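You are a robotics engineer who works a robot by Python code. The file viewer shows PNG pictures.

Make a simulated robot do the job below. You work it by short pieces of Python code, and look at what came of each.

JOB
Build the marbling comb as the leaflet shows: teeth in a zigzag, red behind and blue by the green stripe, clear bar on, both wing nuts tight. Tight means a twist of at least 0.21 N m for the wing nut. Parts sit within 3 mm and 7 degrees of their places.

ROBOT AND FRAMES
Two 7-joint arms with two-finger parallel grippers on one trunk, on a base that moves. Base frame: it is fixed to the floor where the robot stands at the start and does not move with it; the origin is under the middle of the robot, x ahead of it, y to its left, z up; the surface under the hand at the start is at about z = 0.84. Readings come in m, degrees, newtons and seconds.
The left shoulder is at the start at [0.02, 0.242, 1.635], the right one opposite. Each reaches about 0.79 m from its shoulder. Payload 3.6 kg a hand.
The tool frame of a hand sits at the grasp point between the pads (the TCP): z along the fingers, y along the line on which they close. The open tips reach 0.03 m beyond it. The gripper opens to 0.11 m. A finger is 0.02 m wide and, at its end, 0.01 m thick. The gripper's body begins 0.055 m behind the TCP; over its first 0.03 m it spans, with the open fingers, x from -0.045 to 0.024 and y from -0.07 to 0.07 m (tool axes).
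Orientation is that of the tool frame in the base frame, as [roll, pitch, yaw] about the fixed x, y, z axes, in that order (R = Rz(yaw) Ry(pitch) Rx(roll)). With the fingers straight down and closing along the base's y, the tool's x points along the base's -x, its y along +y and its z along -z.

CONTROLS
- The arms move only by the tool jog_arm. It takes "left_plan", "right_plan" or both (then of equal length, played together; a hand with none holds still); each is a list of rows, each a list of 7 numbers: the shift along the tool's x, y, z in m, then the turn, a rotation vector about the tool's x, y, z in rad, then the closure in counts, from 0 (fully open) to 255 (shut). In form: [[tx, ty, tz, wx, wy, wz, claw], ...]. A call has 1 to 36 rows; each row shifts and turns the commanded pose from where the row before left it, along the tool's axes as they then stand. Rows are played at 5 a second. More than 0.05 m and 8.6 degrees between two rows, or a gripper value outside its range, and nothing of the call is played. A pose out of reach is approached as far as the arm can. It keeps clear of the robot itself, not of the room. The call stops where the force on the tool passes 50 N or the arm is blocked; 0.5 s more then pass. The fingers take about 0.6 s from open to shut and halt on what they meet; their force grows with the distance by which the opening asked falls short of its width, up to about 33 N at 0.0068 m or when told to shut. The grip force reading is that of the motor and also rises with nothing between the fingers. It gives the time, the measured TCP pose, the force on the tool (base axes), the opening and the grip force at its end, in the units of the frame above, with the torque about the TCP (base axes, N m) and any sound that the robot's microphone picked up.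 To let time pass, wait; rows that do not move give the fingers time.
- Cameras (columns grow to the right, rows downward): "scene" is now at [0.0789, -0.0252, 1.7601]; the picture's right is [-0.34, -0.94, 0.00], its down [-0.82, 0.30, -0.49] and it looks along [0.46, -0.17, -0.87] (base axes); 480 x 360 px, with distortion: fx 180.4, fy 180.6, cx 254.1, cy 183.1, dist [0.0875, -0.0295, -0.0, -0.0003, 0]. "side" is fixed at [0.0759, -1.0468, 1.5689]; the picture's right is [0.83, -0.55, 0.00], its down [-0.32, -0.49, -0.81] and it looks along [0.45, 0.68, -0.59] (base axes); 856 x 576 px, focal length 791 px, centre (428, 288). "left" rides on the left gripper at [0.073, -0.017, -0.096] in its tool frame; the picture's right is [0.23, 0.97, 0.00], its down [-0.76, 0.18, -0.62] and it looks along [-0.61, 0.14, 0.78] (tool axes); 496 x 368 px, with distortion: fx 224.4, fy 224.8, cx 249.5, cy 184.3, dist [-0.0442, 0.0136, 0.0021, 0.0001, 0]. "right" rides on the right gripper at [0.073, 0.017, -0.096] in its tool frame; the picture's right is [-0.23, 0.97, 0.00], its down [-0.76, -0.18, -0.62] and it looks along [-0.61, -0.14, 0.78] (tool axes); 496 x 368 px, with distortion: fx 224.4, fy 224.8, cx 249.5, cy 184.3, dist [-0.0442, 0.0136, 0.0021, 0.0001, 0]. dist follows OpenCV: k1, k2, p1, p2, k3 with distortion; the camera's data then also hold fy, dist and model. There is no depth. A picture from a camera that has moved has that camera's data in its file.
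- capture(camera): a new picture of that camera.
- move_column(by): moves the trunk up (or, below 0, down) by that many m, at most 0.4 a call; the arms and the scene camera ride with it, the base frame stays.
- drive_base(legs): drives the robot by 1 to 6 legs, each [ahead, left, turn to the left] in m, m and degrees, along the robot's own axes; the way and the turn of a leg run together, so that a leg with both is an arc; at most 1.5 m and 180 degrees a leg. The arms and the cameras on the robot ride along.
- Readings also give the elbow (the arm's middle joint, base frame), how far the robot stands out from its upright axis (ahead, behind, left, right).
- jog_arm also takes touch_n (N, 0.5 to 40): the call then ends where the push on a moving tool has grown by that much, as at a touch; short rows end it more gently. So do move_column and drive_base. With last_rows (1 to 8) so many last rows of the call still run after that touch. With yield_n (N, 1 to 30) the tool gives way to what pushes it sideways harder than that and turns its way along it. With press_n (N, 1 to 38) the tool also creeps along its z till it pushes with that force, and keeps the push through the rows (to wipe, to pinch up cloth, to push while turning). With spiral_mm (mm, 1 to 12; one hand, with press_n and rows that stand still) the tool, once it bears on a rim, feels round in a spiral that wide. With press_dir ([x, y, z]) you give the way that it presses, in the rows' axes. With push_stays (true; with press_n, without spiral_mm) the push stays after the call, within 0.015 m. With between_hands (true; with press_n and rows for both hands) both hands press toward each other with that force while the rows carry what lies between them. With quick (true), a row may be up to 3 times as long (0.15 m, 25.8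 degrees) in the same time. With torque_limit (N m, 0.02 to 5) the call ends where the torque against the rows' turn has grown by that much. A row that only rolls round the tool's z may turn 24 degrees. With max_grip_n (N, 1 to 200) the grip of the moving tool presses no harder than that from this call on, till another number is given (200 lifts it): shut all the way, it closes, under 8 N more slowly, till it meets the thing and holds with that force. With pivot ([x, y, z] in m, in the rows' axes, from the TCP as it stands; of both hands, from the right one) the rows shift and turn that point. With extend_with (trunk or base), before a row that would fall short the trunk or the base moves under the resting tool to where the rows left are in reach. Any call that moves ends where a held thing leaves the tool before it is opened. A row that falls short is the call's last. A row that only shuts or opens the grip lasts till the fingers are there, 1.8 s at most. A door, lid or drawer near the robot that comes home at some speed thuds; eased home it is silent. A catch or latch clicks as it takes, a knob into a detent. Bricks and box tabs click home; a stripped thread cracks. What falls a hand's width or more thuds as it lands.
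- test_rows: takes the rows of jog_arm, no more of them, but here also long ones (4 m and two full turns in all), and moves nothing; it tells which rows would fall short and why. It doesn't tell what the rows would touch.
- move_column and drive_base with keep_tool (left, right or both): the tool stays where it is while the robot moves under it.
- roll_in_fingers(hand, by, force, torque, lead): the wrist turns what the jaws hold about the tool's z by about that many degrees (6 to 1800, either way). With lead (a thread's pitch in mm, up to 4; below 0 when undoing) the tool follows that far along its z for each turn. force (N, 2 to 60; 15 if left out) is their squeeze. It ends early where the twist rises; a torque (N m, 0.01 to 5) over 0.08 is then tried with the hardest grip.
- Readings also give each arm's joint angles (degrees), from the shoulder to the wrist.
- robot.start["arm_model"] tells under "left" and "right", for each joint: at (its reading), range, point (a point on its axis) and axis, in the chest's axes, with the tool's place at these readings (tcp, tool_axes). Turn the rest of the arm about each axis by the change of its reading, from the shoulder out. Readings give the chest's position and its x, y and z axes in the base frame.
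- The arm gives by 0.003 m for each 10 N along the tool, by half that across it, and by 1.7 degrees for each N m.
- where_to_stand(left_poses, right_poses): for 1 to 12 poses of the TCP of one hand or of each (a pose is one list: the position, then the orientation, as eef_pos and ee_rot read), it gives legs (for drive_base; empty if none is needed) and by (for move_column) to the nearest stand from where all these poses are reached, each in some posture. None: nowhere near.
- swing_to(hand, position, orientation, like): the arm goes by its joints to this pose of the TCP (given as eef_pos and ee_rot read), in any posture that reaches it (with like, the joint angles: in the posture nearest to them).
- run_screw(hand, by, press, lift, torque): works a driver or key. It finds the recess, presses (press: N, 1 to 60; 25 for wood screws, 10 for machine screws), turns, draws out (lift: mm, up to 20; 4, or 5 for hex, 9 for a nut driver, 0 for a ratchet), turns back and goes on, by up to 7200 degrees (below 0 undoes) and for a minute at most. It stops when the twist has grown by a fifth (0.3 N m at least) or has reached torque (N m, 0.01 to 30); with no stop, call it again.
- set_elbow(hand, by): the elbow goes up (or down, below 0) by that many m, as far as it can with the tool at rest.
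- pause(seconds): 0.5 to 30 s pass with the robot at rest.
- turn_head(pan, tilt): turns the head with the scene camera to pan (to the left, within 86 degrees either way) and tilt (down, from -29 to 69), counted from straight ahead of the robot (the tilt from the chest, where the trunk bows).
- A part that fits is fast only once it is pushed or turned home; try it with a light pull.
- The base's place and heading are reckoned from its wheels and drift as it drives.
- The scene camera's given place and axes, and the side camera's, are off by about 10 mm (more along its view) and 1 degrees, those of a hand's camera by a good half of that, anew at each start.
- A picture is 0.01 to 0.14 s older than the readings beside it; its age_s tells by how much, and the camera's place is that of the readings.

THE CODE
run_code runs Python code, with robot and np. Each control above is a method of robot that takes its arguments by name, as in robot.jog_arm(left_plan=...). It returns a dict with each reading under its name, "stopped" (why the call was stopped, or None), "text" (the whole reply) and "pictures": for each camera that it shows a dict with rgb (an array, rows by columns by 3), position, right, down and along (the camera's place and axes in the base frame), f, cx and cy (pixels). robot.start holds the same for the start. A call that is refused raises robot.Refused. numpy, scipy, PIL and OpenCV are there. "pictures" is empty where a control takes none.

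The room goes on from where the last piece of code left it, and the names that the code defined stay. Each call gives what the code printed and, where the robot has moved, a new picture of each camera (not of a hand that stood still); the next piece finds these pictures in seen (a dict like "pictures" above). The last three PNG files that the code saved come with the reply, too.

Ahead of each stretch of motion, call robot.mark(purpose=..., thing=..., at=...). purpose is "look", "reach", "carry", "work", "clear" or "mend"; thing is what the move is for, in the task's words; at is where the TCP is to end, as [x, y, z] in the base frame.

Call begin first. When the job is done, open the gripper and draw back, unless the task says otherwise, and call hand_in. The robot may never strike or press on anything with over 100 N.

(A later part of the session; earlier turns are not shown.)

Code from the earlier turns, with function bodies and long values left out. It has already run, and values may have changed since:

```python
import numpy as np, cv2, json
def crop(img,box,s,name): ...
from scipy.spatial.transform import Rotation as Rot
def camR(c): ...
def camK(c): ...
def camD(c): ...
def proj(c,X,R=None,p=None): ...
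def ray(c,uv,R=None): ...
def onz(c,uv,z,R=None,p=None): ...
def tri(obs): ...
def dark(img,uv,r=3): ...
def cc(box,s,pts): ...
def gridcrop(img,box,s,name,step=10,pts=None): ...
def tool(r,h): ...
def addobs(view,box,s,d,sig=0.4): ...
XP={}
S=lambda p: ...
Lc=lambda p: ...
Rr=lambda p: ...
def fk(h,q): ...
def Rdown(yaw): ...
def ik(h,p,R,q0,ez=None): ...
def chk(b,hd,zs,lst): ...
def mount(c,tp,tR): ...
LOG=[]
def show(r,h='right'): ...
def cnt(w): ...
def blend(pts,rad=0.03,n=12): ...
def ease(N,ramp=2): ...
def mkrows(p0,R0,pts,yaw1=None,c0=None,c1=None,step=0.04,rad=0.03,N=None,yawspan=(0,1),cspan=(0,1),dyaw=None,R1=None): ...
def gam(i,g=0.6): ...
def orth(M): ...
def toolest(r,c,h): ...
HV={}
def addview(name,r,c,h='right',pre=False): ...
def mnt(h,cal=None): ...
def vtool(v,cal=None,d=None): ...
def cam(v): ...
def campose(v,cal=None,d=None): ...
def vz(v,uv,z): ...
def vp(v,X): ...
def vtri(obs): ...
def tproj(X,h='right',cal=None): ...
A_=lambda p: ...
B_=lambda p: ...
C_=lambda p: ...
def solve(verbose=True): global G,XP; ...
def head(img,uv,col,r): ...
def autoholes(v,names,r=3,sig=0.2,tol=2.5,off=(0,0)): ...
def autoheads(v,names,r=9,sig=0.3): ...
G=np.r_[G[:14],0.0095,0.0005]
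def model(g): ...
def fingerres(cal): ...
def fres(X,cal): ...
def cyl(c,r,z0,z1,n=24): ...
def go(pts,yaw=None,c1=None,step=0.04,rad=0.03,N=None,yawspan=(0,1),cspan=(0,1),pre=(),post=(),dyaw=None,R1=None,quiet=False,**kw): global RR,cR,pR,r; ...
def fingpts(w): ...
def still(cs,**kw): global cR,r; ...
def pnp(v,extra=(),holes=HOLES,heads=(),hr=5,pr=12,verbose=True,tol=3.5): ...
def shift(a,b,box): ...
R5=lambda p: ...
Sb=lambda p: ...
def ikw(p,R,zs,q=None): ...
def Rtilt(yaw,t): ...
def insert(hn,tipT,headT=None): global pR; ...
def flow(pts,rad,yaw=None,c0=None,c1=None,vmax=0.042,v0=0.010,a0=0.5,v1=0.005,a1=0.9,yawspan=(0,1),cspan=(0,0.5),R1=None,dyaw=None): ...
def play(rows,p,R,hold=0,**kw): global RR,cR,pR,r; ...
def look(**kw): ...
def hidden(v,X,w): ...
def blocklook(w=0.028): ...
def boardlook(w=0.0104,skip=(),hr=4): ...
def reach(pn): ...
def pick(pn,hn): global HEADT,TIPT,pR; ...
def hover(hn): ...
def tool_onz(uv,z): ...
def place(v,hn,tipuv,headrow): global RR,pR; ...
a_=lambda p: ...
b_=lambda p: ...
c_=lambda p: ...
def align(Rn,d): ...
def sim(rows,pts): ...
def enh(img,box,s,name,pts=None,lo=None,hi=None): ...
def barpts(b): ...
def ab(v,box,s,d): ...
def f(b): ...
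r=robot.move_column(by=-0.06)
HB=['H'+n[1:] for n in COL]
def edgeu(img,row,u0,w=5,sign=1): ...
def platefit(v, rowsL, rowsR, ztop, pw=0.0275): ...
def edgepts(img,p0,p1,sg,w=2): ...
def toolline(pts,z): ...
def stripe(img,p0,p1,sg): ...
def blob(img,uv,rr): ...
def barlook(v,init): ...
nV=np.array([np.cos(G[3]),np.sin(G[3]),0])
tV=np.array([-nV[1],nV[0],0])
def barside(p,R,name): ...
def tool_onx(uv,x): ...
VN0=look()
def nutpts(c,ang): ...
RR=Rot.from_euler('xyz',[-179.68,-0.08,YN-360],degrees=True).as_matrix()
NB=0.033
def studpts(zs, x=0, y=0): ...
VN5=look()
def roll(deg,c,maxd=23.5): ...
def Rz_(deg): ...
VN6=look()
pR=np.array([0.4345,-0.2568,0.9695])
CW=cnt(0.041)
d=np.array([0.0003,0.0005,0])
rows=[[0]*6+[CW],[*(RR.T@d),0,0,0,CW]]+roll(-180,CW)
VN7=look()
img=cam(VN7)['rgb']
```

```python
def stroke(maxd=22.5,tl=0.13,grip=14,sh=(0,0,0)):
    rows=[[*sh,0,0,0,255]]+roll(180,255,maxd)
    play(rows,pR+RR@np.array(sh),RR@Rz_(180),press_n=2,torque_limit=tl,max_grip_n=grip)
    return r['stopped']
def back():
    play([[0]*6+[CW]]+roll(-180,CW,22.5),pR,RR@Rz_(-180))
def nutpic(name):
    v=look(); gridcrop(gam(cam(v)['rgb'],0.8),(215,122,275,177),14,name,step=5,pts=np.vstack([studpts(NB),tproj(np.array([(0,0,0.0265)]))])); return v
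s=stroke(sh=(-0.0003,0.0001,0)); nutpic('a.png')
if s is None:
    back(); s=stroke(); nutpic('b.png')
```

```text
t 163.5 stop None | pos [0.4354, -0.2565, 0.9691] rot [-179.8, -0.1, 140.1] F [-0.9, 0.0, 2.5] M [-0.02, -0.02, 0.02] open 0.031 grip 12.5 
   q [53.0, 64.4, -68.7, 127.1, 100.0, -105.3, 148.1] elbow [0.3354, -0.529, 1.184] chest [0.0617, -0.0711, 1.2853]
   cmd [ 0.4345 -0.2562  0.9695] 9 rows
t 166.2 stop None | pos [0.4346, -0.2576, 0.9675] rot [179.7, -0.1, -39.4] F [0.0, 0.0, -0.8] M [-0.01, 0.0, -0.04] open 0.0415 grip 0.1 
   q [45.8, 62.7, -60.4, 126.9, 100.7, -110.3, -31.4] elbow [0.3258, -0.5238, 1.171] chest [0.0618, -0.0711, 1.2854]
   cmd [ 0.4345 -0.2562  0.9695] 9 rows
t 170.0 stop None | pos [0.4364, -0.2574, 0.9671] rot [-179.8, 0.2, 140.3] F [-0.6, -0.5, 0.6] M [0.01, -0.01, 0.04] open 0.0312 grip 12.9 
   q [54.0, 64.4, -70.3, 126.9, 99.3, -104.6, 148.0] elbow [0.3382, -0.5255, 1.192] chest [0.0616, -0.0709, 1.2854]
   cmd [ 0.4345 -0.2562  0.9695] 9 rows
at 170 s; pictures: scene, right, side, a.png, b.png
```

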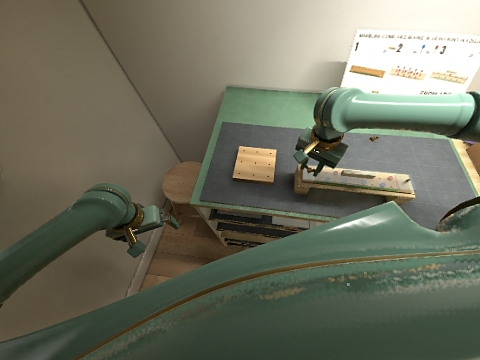

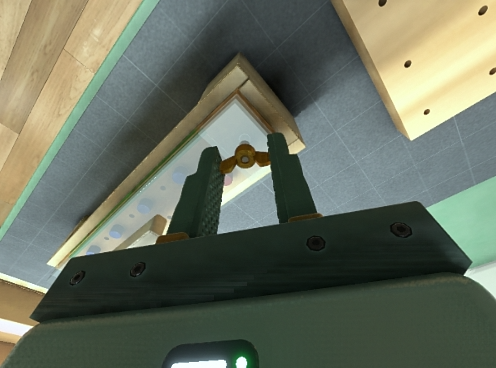

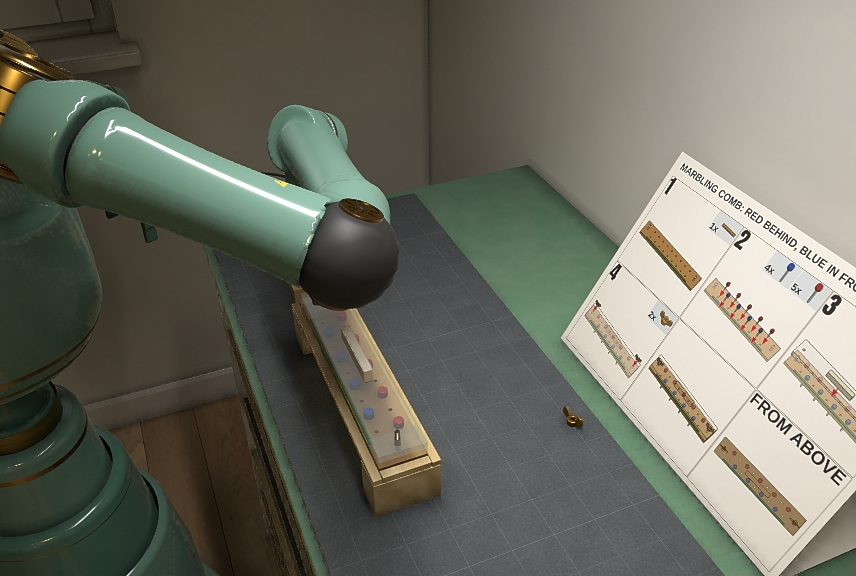

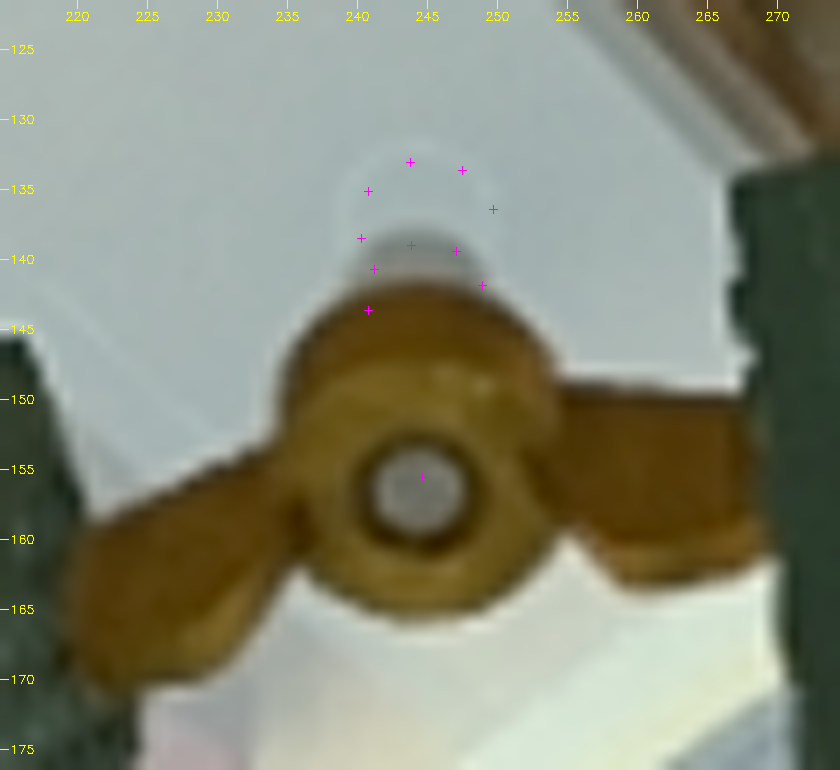

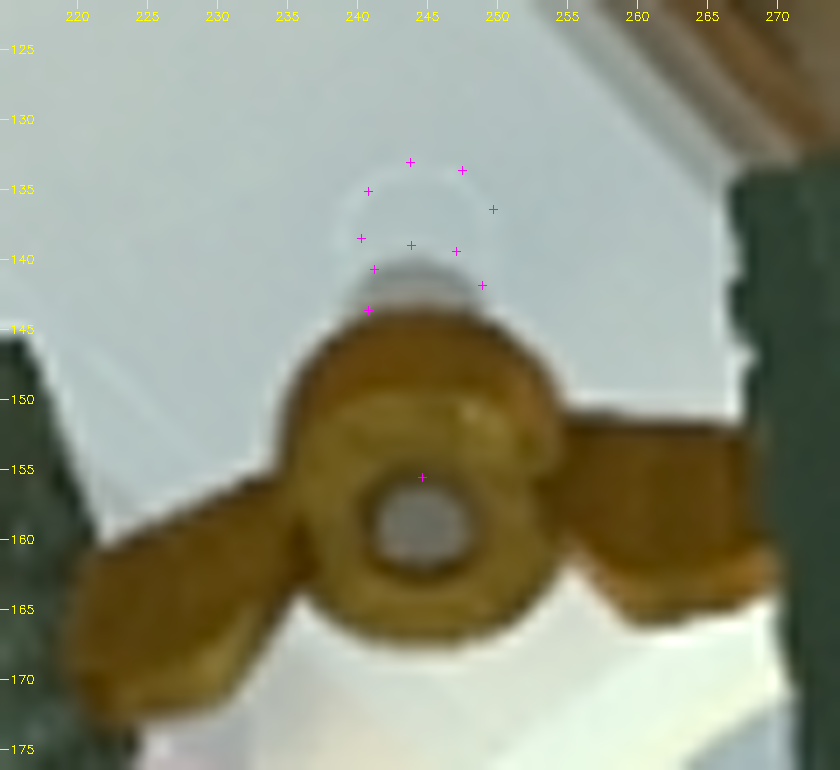

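```python
def back(dz=0.0005,dxy=(0,0),deg=180):
    sh=np.array([*dxy,dz]); Rm=RR@Rz_(-(deg-8))
    play([[0]*6+[CW]]+roll(-(deg-8),CW,23.5)+[[*sh,0,0,float(np.radians(-8)),CW]],pR+Rm@sh,RR@Rz_(-deg))
def stroke(maxd=22.5,tl=0.13,grip=14,deg=180):
    play([[0]*6+[255]]+roll(deg,255,maxd),pR,RR@Rz_(deg),torque_limit=tl,max_grip_n=grip)
    return r['stopped']
pR=np.array([0.435,-0.2567,0.9668])
robot.mark(purpose='work',thing='wing nut',at=[0.435,-0.2567,0.965])
back(-0.0012); nutpic('a.png')
for k in range(5):
    s=stroke()
    if s is not None: break
    if k==2: nutpic('b.png')
    if k<4: back()
nutpic('c.png')
```

```text
t 172.7 stop None | pos [0.4338, -0.2572, 0.9683] rot [179.7, 0.0, -39.3] F [0.0, 0.1, 0.2] M [-0.03, -0.01, 0.03] open 0.0418 grip 0.1 
   q [48.9, 63.5, -64.2, 127.0, 100.3, -108.2, -31.6] elbow [0.3295, -0.5233, 1.1748] chest [0.0618, -0.071, 1.2854]
   cmd [ 0.435  -0.2567  0.968 ] 10 rows
t 176.2 stop None | pos [0.4343, -0.2574, 0.967] rot [-179.8, 0.1, 140.5] F [0.3, -0.6, -1.0] M [0.01, -0.01, -0.01] open 0.0313 grip 12.8 
   q [54.8, 64.6, -71.3, 127.0, 99.2, -104.0, 147.6] elbow [0.338, -0.5286, 1.1907] chest [0.0619, -0.0713, 1.2858]
   cmd [ 0.435  -0.2567  0.968 ] 9 rows
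t 178.8 stop None | pos [0.4352, -0.258, 0.9679] rot [179.7, 0.1, -39.6] F [-0.1, 0.4, -0.1] M [-0.01, 0.01, 0.01] open 0.041 grip 0.2 
   q [47.8, 63.3, -62.8, 127.1, 100.4, -109.0, -31.3] elbow [0.3316, -0.5251, 1.1733] chest [0.0618, -0.0711, 1.2852]
   cmd [ 0.435  -0.2567  0.9675] 10 rows
t 181.6 stop None | pos [0.4356, -0.2582, 0.9677] rot [-179.9, 0.2, 140.4] F [-1.0, -1.2, 0.7] M [-0.02, 0.0, 0.01] open 0.0312 grip 12.5 
   q [55.4, 64.8, -71.8, 127.1, 99.3, -103.7, 147.6] elbow [0.3372, -0.5256, 1.1896] chest [0.0616, -0.0711, 1.2852]
   cmd [ 0.435  -0.2567  0.9675] 9 rows
t 184.2 stop None | pos [0.4336, -0.2566, 0.967] rot [179.8, 0.1, -39.3] F [-0.7, -0.4, -0.1] M [-0.02, 0.01, 0.01] open 0.0414 grip 0.0 
   q [48.6, 63.5, -63.8, 127.2, 100.2, -108.2, -31.6] elbow [0.3319, -0.5242, 1.1724] chest [0.0612, -0.0717, 1.2832]
   cmd [ 0.435  -0.2567  0.967 ] 10 rows
t 187.1 stop None | pos [0.4336, -0.2566, 0.9669] rot [-179.9, 0.2, 140.4] F [-1.1, 0.2, 0.4] M [0.02, 0.0, 0.02] open 0.0314 grip 12.1 
   q [54.6, 64.6, -71.0, 127.2, 99.3, -104.3, 148.0] elbow [0.3378, -0.5276, 1.1902] chest [0.0616, -0.0712, 1.2848]
   cmd [ 0.435  -0.2567  0.967 ] 9 rows
t 190.2 stop None | pos [0.4343, -0.2571, 0.9661] rot [179.6, 0.0, -39.5] F [0.5, 0.3, 0.1] M [-0.01, -0.02, -0.01] open 0.0414 grip 0.0 
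   q [47.5, 63.0, -63.1, 126.8, 99.8, -108.7, -31.5] elbow [0.3299, -0.5273, 1.1746] chest [0.0612, -0.0719, 1.2865]
   cmd [ 0.435  -0.2567  0.9665] 10 rows
t 193.0 stop None | pos [0.4335, -0.2572, 0.9663] rot [179.9, -0.1, 140.4] F [-0.1, 0.5, -0.4] M [0.03, 0.01, 0.05] open 0.0313 grip 12.1 
   q [54.5, 64.7, -71.4, 126.8, 98.6, -103.0, 147.1] elbow [0.337, -0.5278, 1.1915] chest [0.0613, -0.0719, 1.2865]
   cmd [ 0.435  -0.2567  0.9665] 9 rows
t 195.7 stop None | pos [0.4351, -0.2572, 0.9665] rot [179.6, -0.1, -39.5] F [-0.2, 0.1, 0.7] M [0.0, -0.02, -0.03] open 0.0415 grip 0.0 
   q [48.1, 63.2, -63.7, 126.6, 99.7, -108.1, -31.9] elbow [0.3287, -0.5287, 1.1747] chest [0.0614, -0.0718, 1.286]
   cmd [ 0.435  -0.2567  0.966 ] 10 rows
t 198.0 stop stopped in row 6 (right hand): the torque grew by the amount asked; the commanded pose is now the measured one | pos [0.4337, -0.2566, 0.9652] rot [-179.8, 0.1, -116.7] F [0.2, 0.4, 1.4] M [0.05, 0.02, -0.11] open 0.0311 grip 12.2 
   q [51.3, 63.9, -67.7, 126.8, 98.9, -105.5, 44.9] elbow [0.3353, -0.5262, 1.1838] chest [0.0613, -0.0718, 1.286]
   cmd [ 0.435  -0.2567  0.966 ] 9 rows
at 198 s; pictures: scene, right, side, a.png, b.png, c.png
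```

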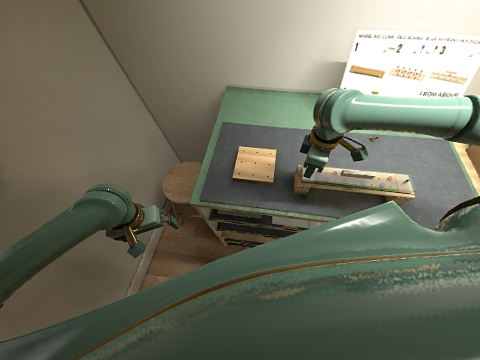

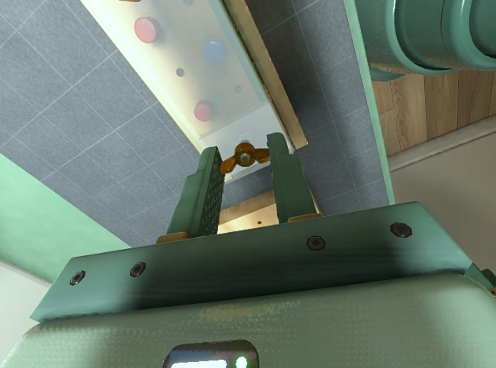

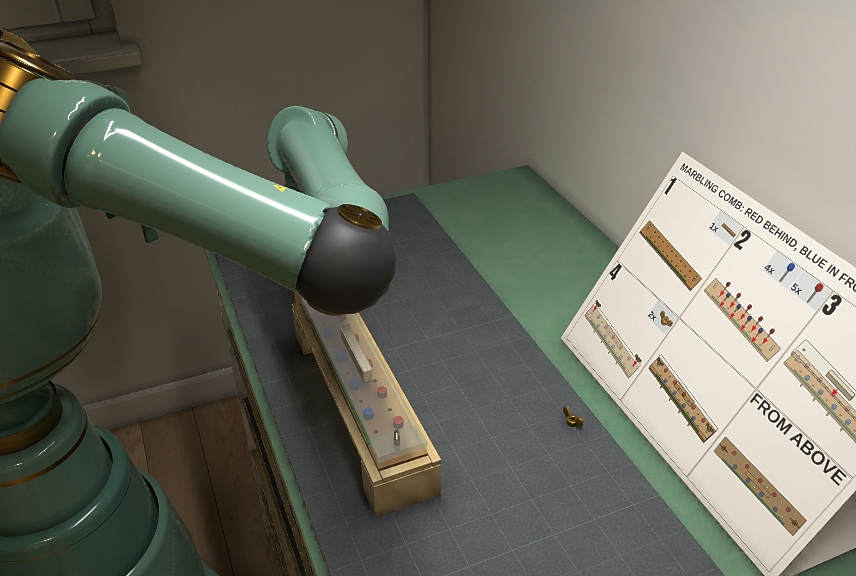

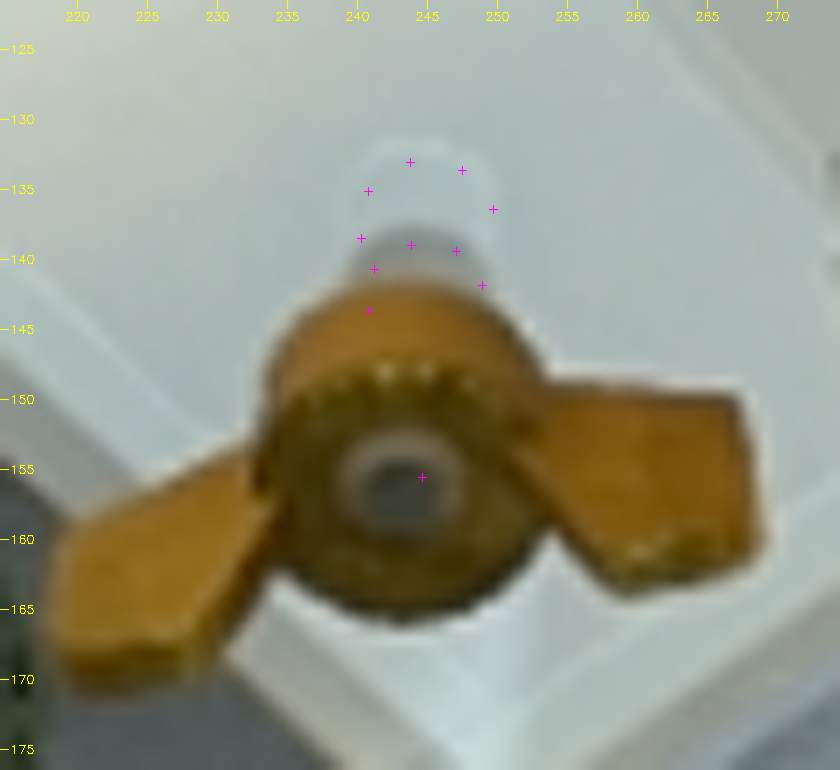

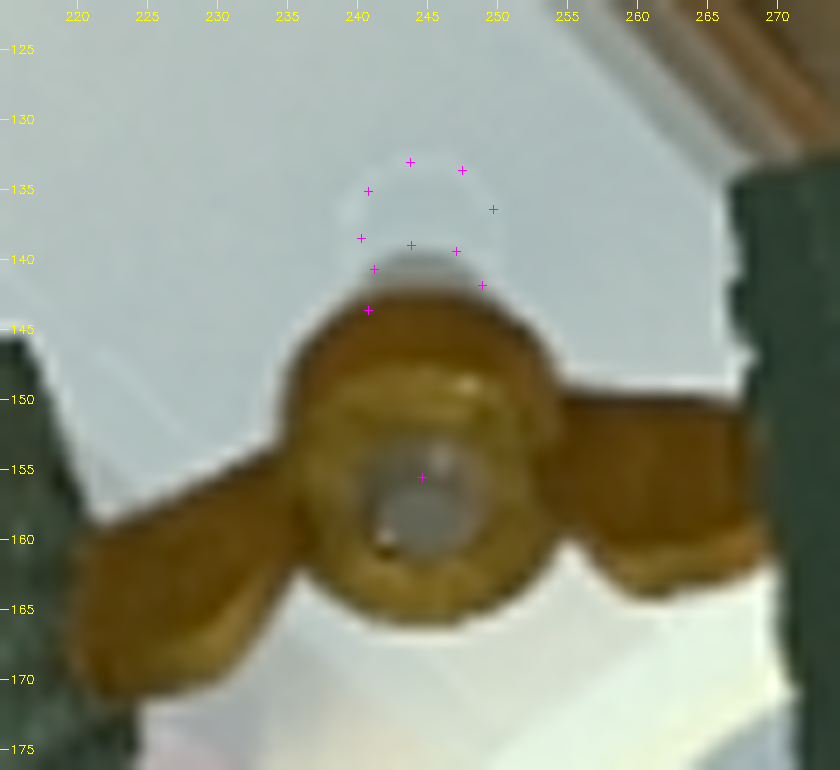

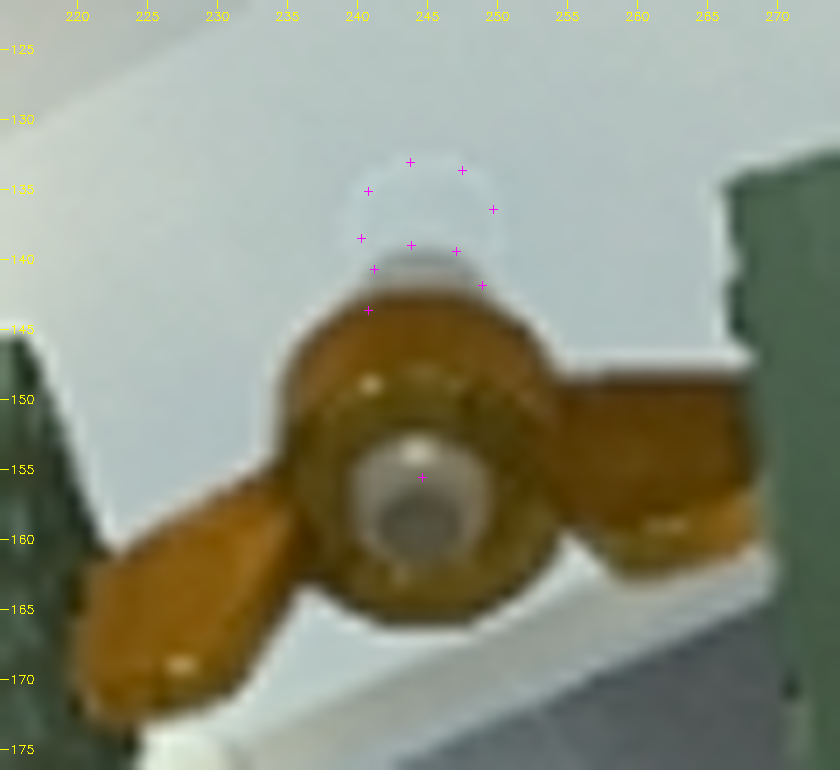

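```python
RR=Rdown(-116.7); pR=np.array([0.4343,-0.2567,0.9655])
def twist(deg,n,tl,grip=30):
    rows=[[0]*6+[255]]+[[0,0,0,0,0,float(np.radians(deg/n)),255]]*n
    play(rows,pR,RR@Rz_(deg),torque_limit=tl,max_grip_n=grip); print('   ',r['text'].split('\n')[-1])
twist(40,20,0.2)
nutpic('a.png')
```

```text
t 200.6 stop stopped in row 6 (right hand): the torque grew by the amount asked; the commanded pose is now the measured one | pos [0.4334, -0.2567, 0.9652] rot [-179.9, -0.1, -124.7] F [-1.4, -0.3, 0.9] M [0.01, 0.01, -0.05] open 0.0308 grip 31.3 
   q [51.7, 64.0, -68.1, 126.8, 99.0, -105.4, 53.0] elbow [0.3353, -0.5262, 1.1838] chest [0.0611, -0.0718, 1.286]
   cmd [ 0.4343 -0.2567  0.9655] 21 rows
    stopped in row 6 (right hand): the torque grew by the amount asked; the commanded pose is now the measured one
at 201 s; pictures: scene, right, side, a.png
```

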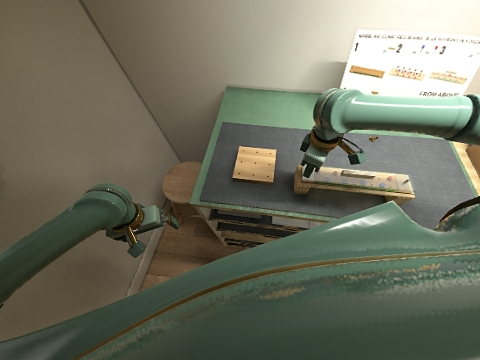

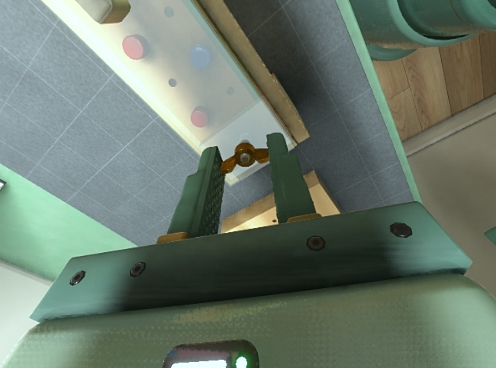

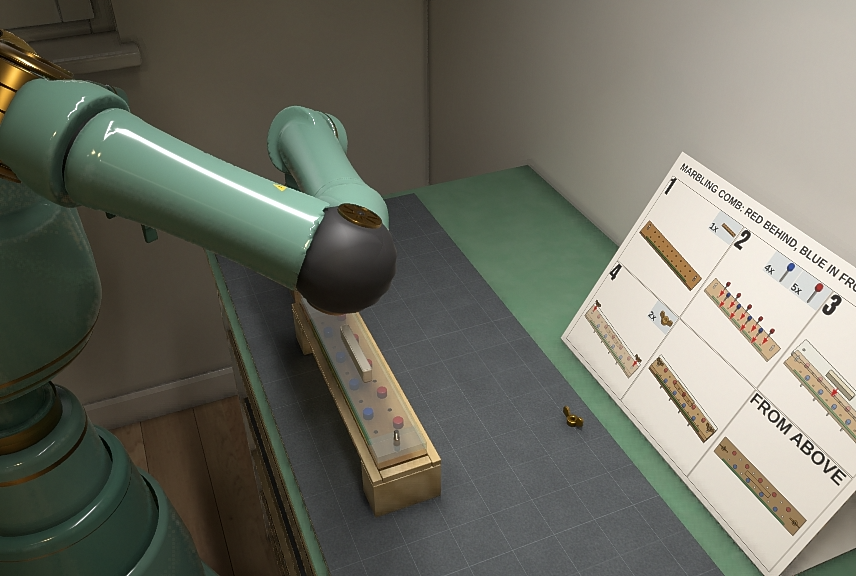

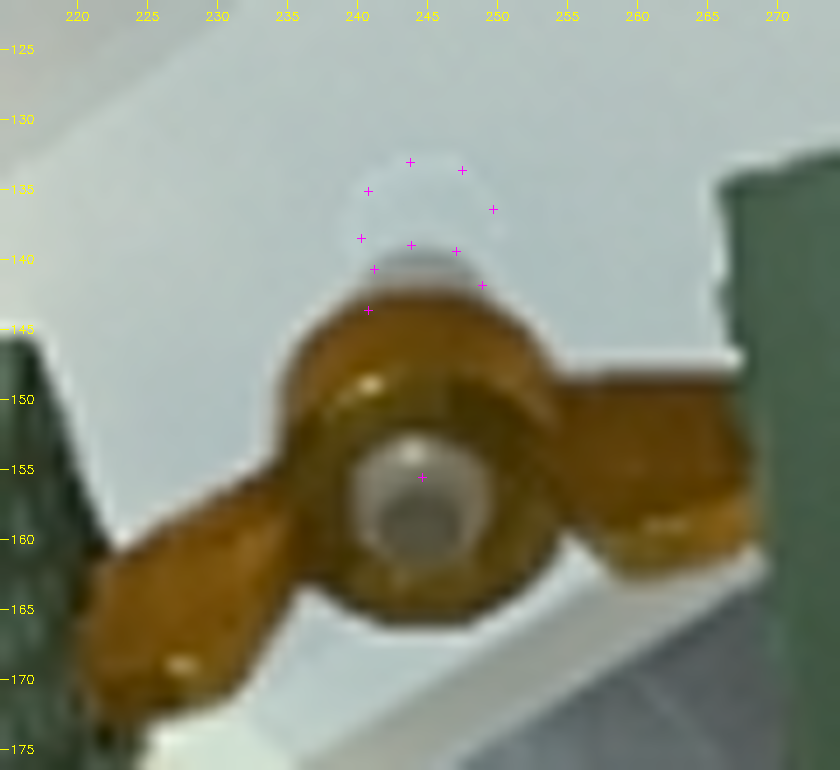

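```python
RR=Rdown(-124.7)
def step(deg,tl=0.4):
    rows=[[0,0,0,0,0,float(np.radians(deg/2)),255]]*2
    global r,RR
    r=robot.jog_arm(right_plan=rows,torque_limit=tl); RR=RR@Rz_(deg); LOG.append(r)
    print('t',r['clock'],'yaw',r['right_ee_rot'][2],'q7',r['right_joint angles'][6],'M',r['right_moment'],'F',r['right_ft_force'],'open',r['right_opening'],r['stopped'],[l for l in r['text'].split('\n') if 'heard' in l])
    return r['right_moment'][2]
for k in range(6):
    m=step(4)
    if abs(m)>0.27 or r['stopped']: break
nutpic('a.png')
```

```text
t 201.5 yaw -128.0 q7 56.4 M [0.01, 0.04, 0.21] F [0.8, -0.2, -0.7] open 0.0308 None []
t 202.8 yaw -132.2 q7 60.5 M [-0.01, 0.05, 0.1] F [-0.5, -0.9, 3.8] open 0.0308 None []
t 203.5 yaw -135.9 q7 64.1 M [-0.07, 0.0, 0.25] F [-1.2, -0.8, 2.5] open 0.0308 None []
t 204.2 yaw -139.8 q7 68.1 M [0.04, 0.02, 0.16] F [1.1, 1.3, 4.2] open 0.0304 None []
t 204.8 yaw -144.3 q7 72.4 M [-0.06, 0.0, 0.1] F [-0.6, -0.2, 3.4] open 0.0299 None []
t 205.5 yaw -148.4 q7 76.5 M [0.06, 0.07, -0.01] F [-0.4, 0.0, 1.4] open 0.0292 None []
at 206 s; pictures: scene, right, side, a.png
```

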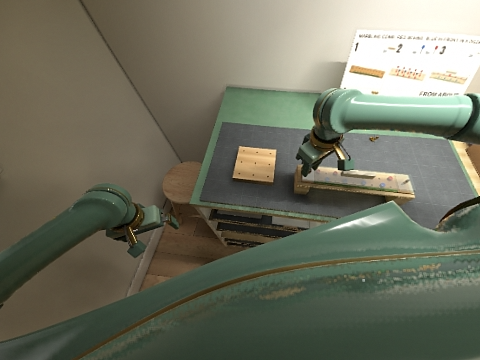

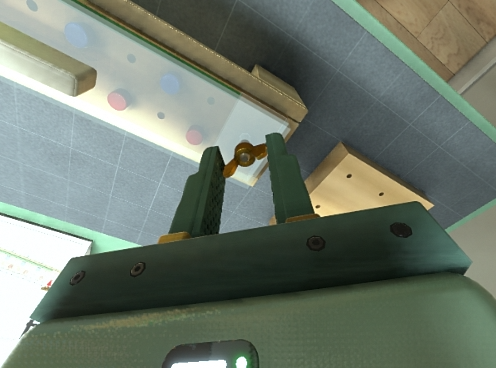

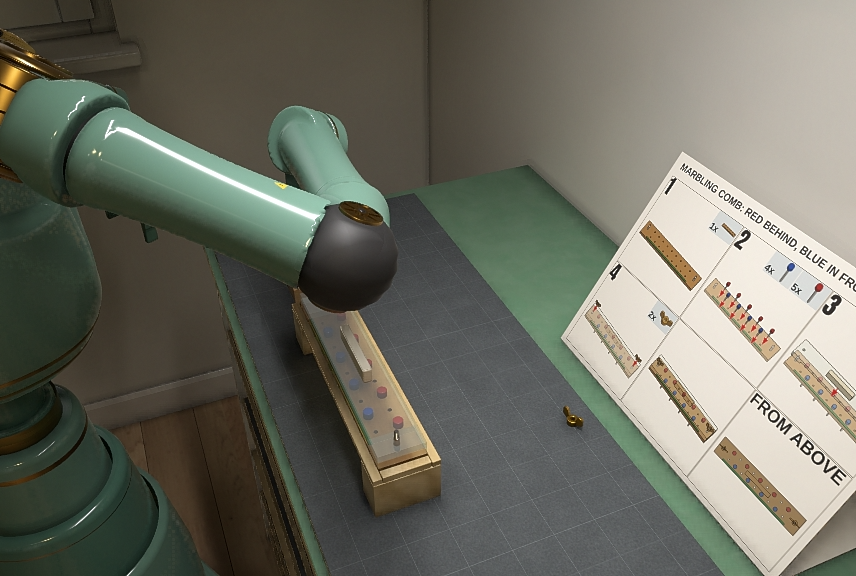

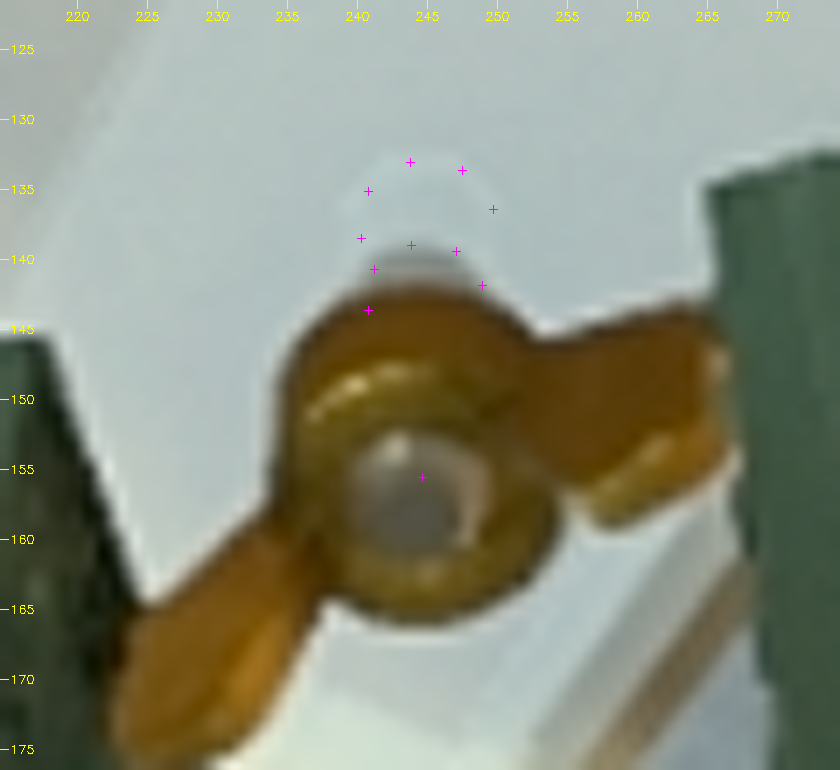

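```python
RR=Rdown(-148.4)
robot.mark(purpose='work',thing='wing nut',at=[0.4343,-0.2567,0.965])
back(0.0005,deg=100)
v=look(); img=cam(v)['rgb']
def wingmodel(a,o=(0,0,0)):
    d=np.array([np.cos(np.radians(a)),np.sin(np.radians(a)),0]); o=np.array(o)
    return tproj(np.array([o+d*s*r_+[0,0,NB-z] for s in(1,-1) for r_,z in((0.0158,0.0145),(0.010,0.0163))]+[o+[0,0,NB-0.0065]]))
gridcrop(gam(img,0.8),(205,122,285,192),12,'a.png',step=5,pts=wingmodel(-10))
```

```text
t 207.4 stop None | pos [0.4359, -0.2573, 0.965] rot [179.8, -0.1, -48.3] F [-1.4, -2.3, 4.8] M [-0.07, -0.1, -0.05] open 0.0414 grip 0.1 
   q [49.7, 63.4, -65.9, 126.4, 99.1, -106.8, -23.3] elbow [0.3316, -0.5226, 1.1773] chest [0.061, -0.0721, 1.2855]
   cmd [ 0.4343 -0.2567  0.965 ] 6 rows
at 207 s; pictures: scene, right, side, a.png
```

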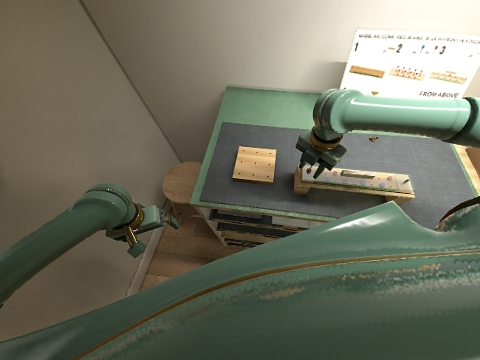

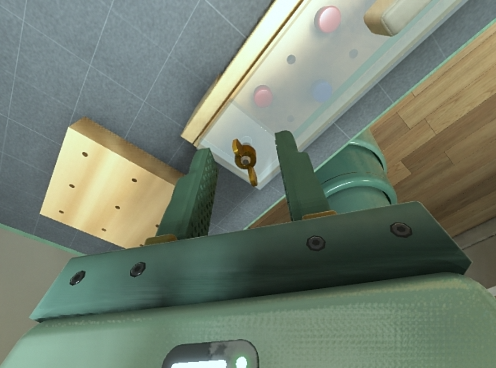

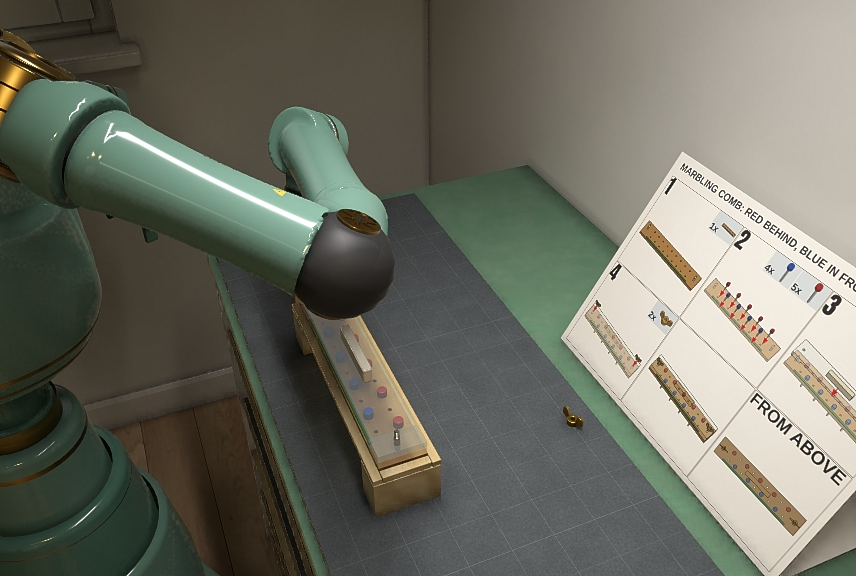

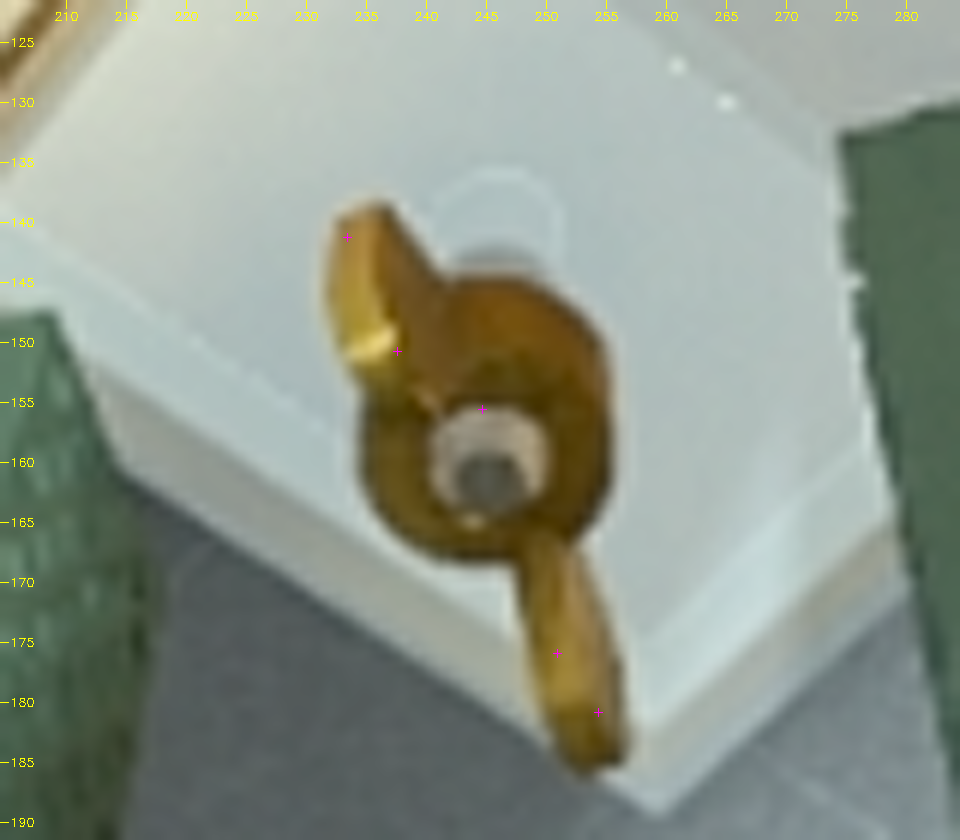

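```python
VN8=v
for vv in (VN7,VN8,VN6):
    img=cam(vv)['rgb']; ex=[]
    HV[vv]['d']=np.zeros(6)
    for n in HB+['B2','F3']:
        q=vp(vv,XP[n])[0]
        if 12<q[0]<484 and 12<q[1]<356 and not hidden(vv,XP[n],0.041):
            u=blob(img,dark(img,q,6) if n[0]=='H' else q,6)
            if np.linalg.norm(u-q)<5: ex.append((n,u))
    ob,e=pnp(vv,extra=ex,holes=[]); print([n for n,_ in ob],np.abs(e).max(1).round(1),vtool(vv)[0],Rot.from_matrix(vtool(vv)[1]).as_euler('xyz',degrees=True))
def platec(zs=(0.0085,0.017)):
    o=G[:3]; return np.array([o+tV*0.155+nV*s*0.0277+[0,0,z] for s in(1,-1) for z in zs]+[XP['S1b']+[0,0,z] for z in (0.0235,0.028)])
gridcrop(gam(cam(VN8)['rgb'],1.2),(170,85,300,200),9,'a.png',pts=vp(VN8,platec()))
gridcrop(gam(cam(VN6)['rgb'],1.2),(180,45,315,180),8,'b.png',pts=vp(VN6,platec()))
gridcrop(gam(cam(VN0)['rgb'],1.2),(295,85,430,180),9,'c.png',pts=vp(VN0,platec()))
```

```text
right51 n 10 rms 0.09 d [ 0.   -0.12 -1.42 -0.01  0.    0.1 ]
['H01', 'H02', 'H10', 'H11', 'H12', 'H20', 'H21', 'H22', 'B2', 'F3'] [0.1 0.2 0.1 0.  0.2 0.1 0.1 0.1 0.  0. ] [ 0.4351 -0.2565  0.9674] [179.9043  -0.2511 -39.4631]
right59 n 8 rms 0.17 d [ 1.09 -0.57 -1.17  0.   -0.   -0.04]
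['H10', 'H11', 'H12', 'H20', 'H21', 'H22', 'B2', 'F3'] [0.2 0.2 0.4 0.1 0.4 0.2 0.1 0.1] [ 0.4358 -0.2573  0.9635] [179.7519  -0.1248 -48.3616]
right50 n 2 rms 0.06 d [-0.4  -0.28 -0.32 -0.01  0.02 -0.01]
['H10', 'H20'] [0.1 0.1] [ 0.4339 -0.2573  0.9705] [179.8958   0.0261 140.1177]
at 207 s; pictures: a.png, b.png, c.png
```

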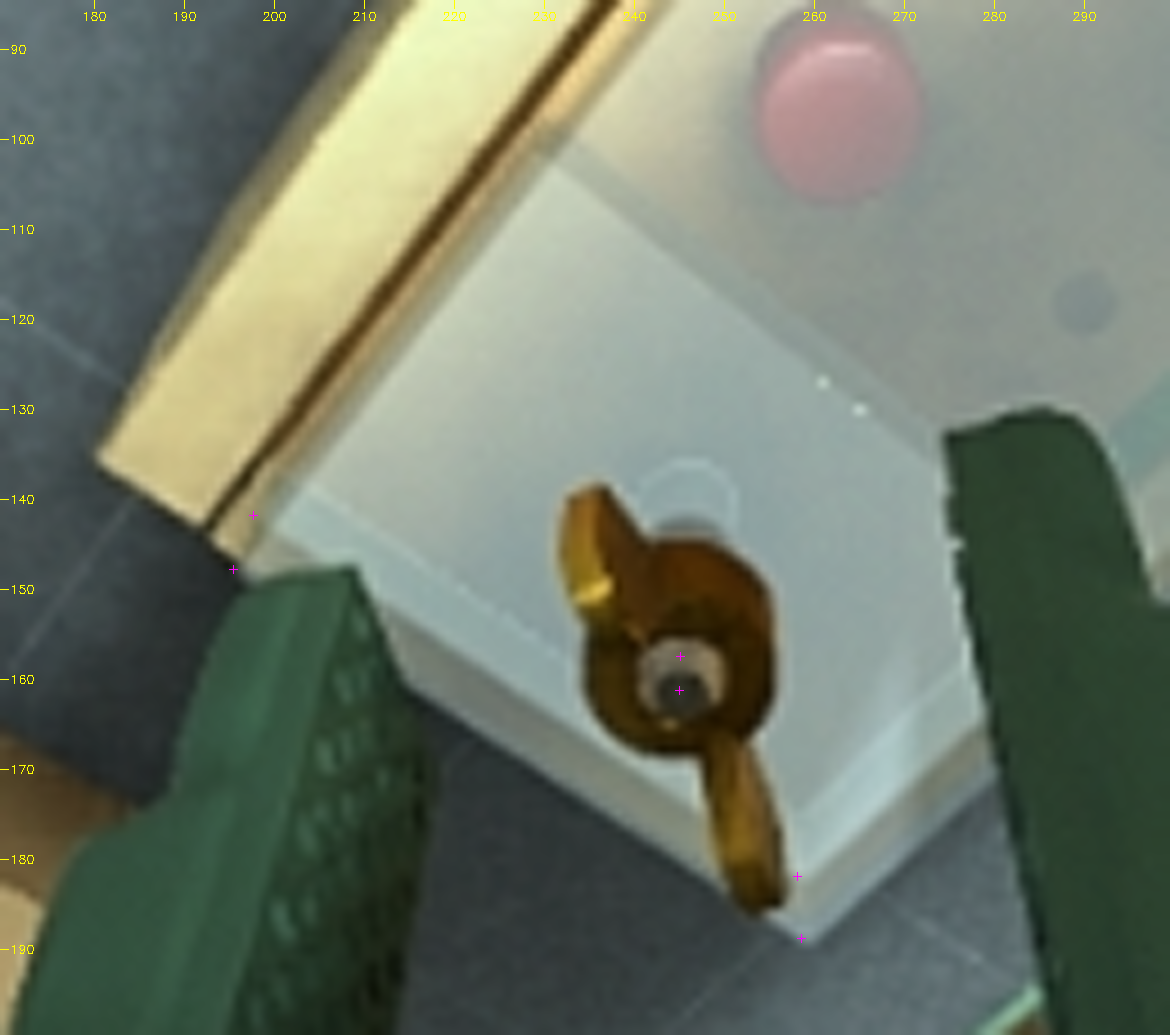

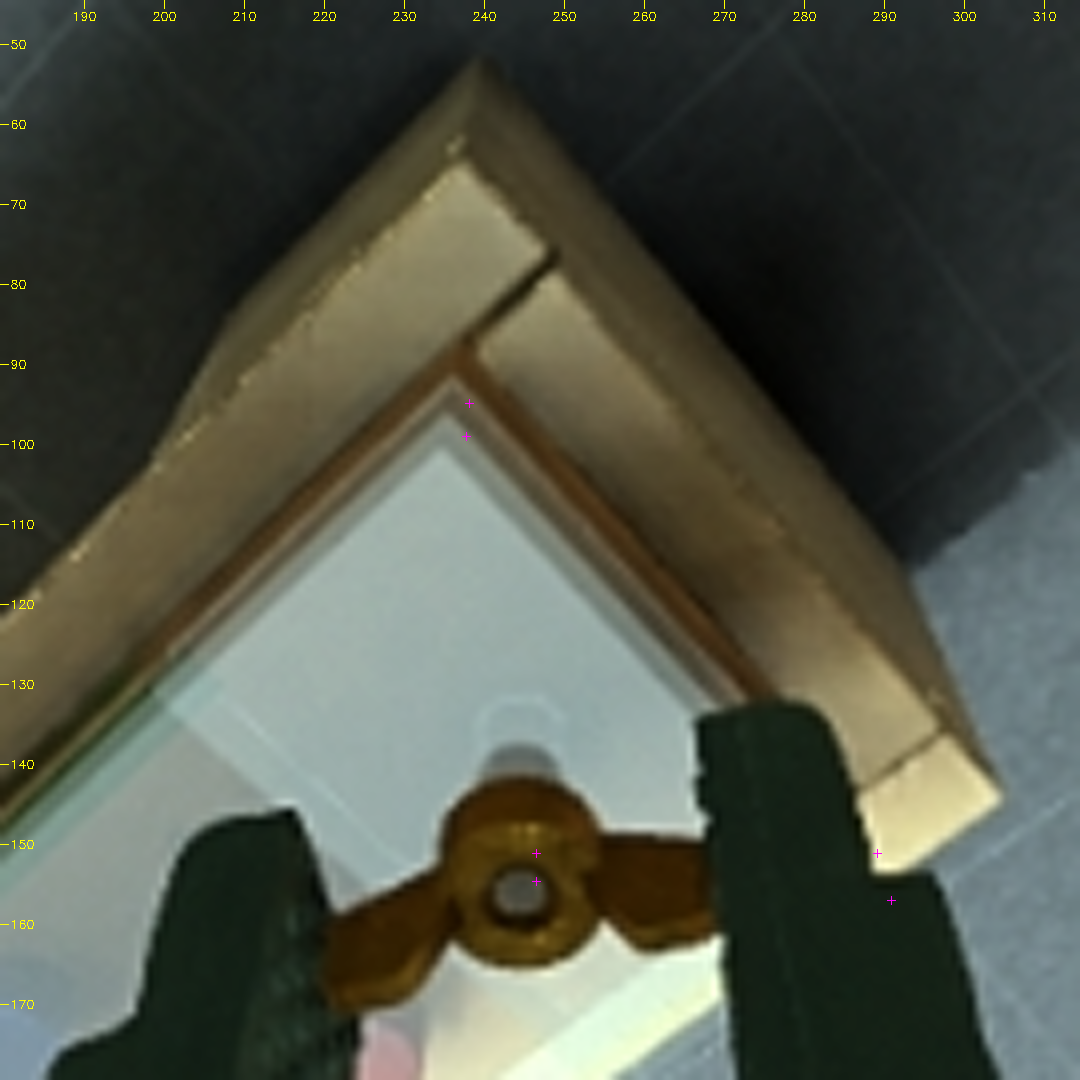

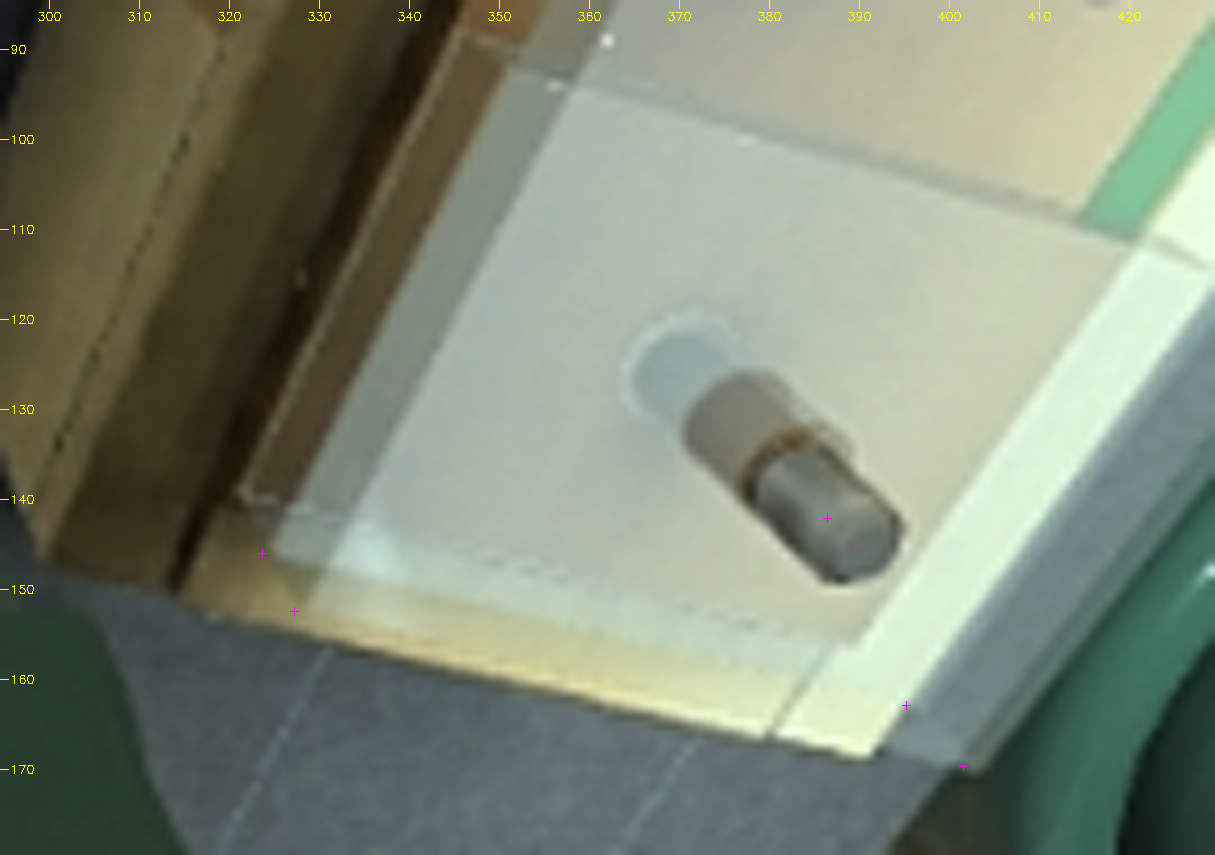

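```python
pR=vtool(VN8)[0].copy()
robot.mark(purpose='work',thing='wing nut',at=[0.4351,-0.2568,0.9652])
sh=np.array([-0.0008,0.0002,-0.002])
play([[*sh,0,0,0,CW],[0]*6+[255]],pR+RR@sh,RR,max_grip_n=200)
nutpic('a.png')
assert 0.010<r['right_opening']<0.0145 and abs(r['right_ft_force'][2])<3
rows=[[0,0,0,0,0,float(np.radians(5)),255]]*2+[[0,0,0,0,0,float(np.radians(1.6)),255]]*30
play(rows,pR,RR@Rz_(58),torque_limit=0.32); print(r['text'].split('\n')[-1])
nutpic('b.png')
```

```text
t 208.4 stop None | pos [0.4348, -0.2568, 0.9664] rot [179.7, 0.0, -48.3] F [-1.0, -0.7, 0.4] M [0.06, 0.0, 0.01] open 0.0126 grip 33.2 
   q [50.1, 63.5, -65.9, 126.8, 99.6, -107.1, -22.8] elbow [0.3325, -0.5257, 1.1793] chest [0.0611, -0.072, 1.2855]
   cmd [ 0.4351 -0.2568  0.9655] 2 rows
t 210.8 stop stopped in row 7 (right hand): the torque grew by the amount asked; the commanded pose is now the measured one | pos [0.4347, -0.2566, 0.9664] rot [180.0, -0.3, -64.4] F [-1.8, 0.5, 1.4] M [-0.01, 0.03, -0.03] open 0.0122 grip 33.3 
   q [50.6, 63.6, -66.7, 126.9, 99.2, -106.5, -6.8] elbow [0.3322, -0.5266, 1.1812] chest [0.0609, -0.0719, 1.2855]
   cmd [ 0.4351 -0.2568  0.9655] 32 rows
stopped in row 7 (right hand): the torque grew by the amount asked; the commanded pose is now the measured one
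at 211 s; pictures: scene, right, side, a.png, b.png
```

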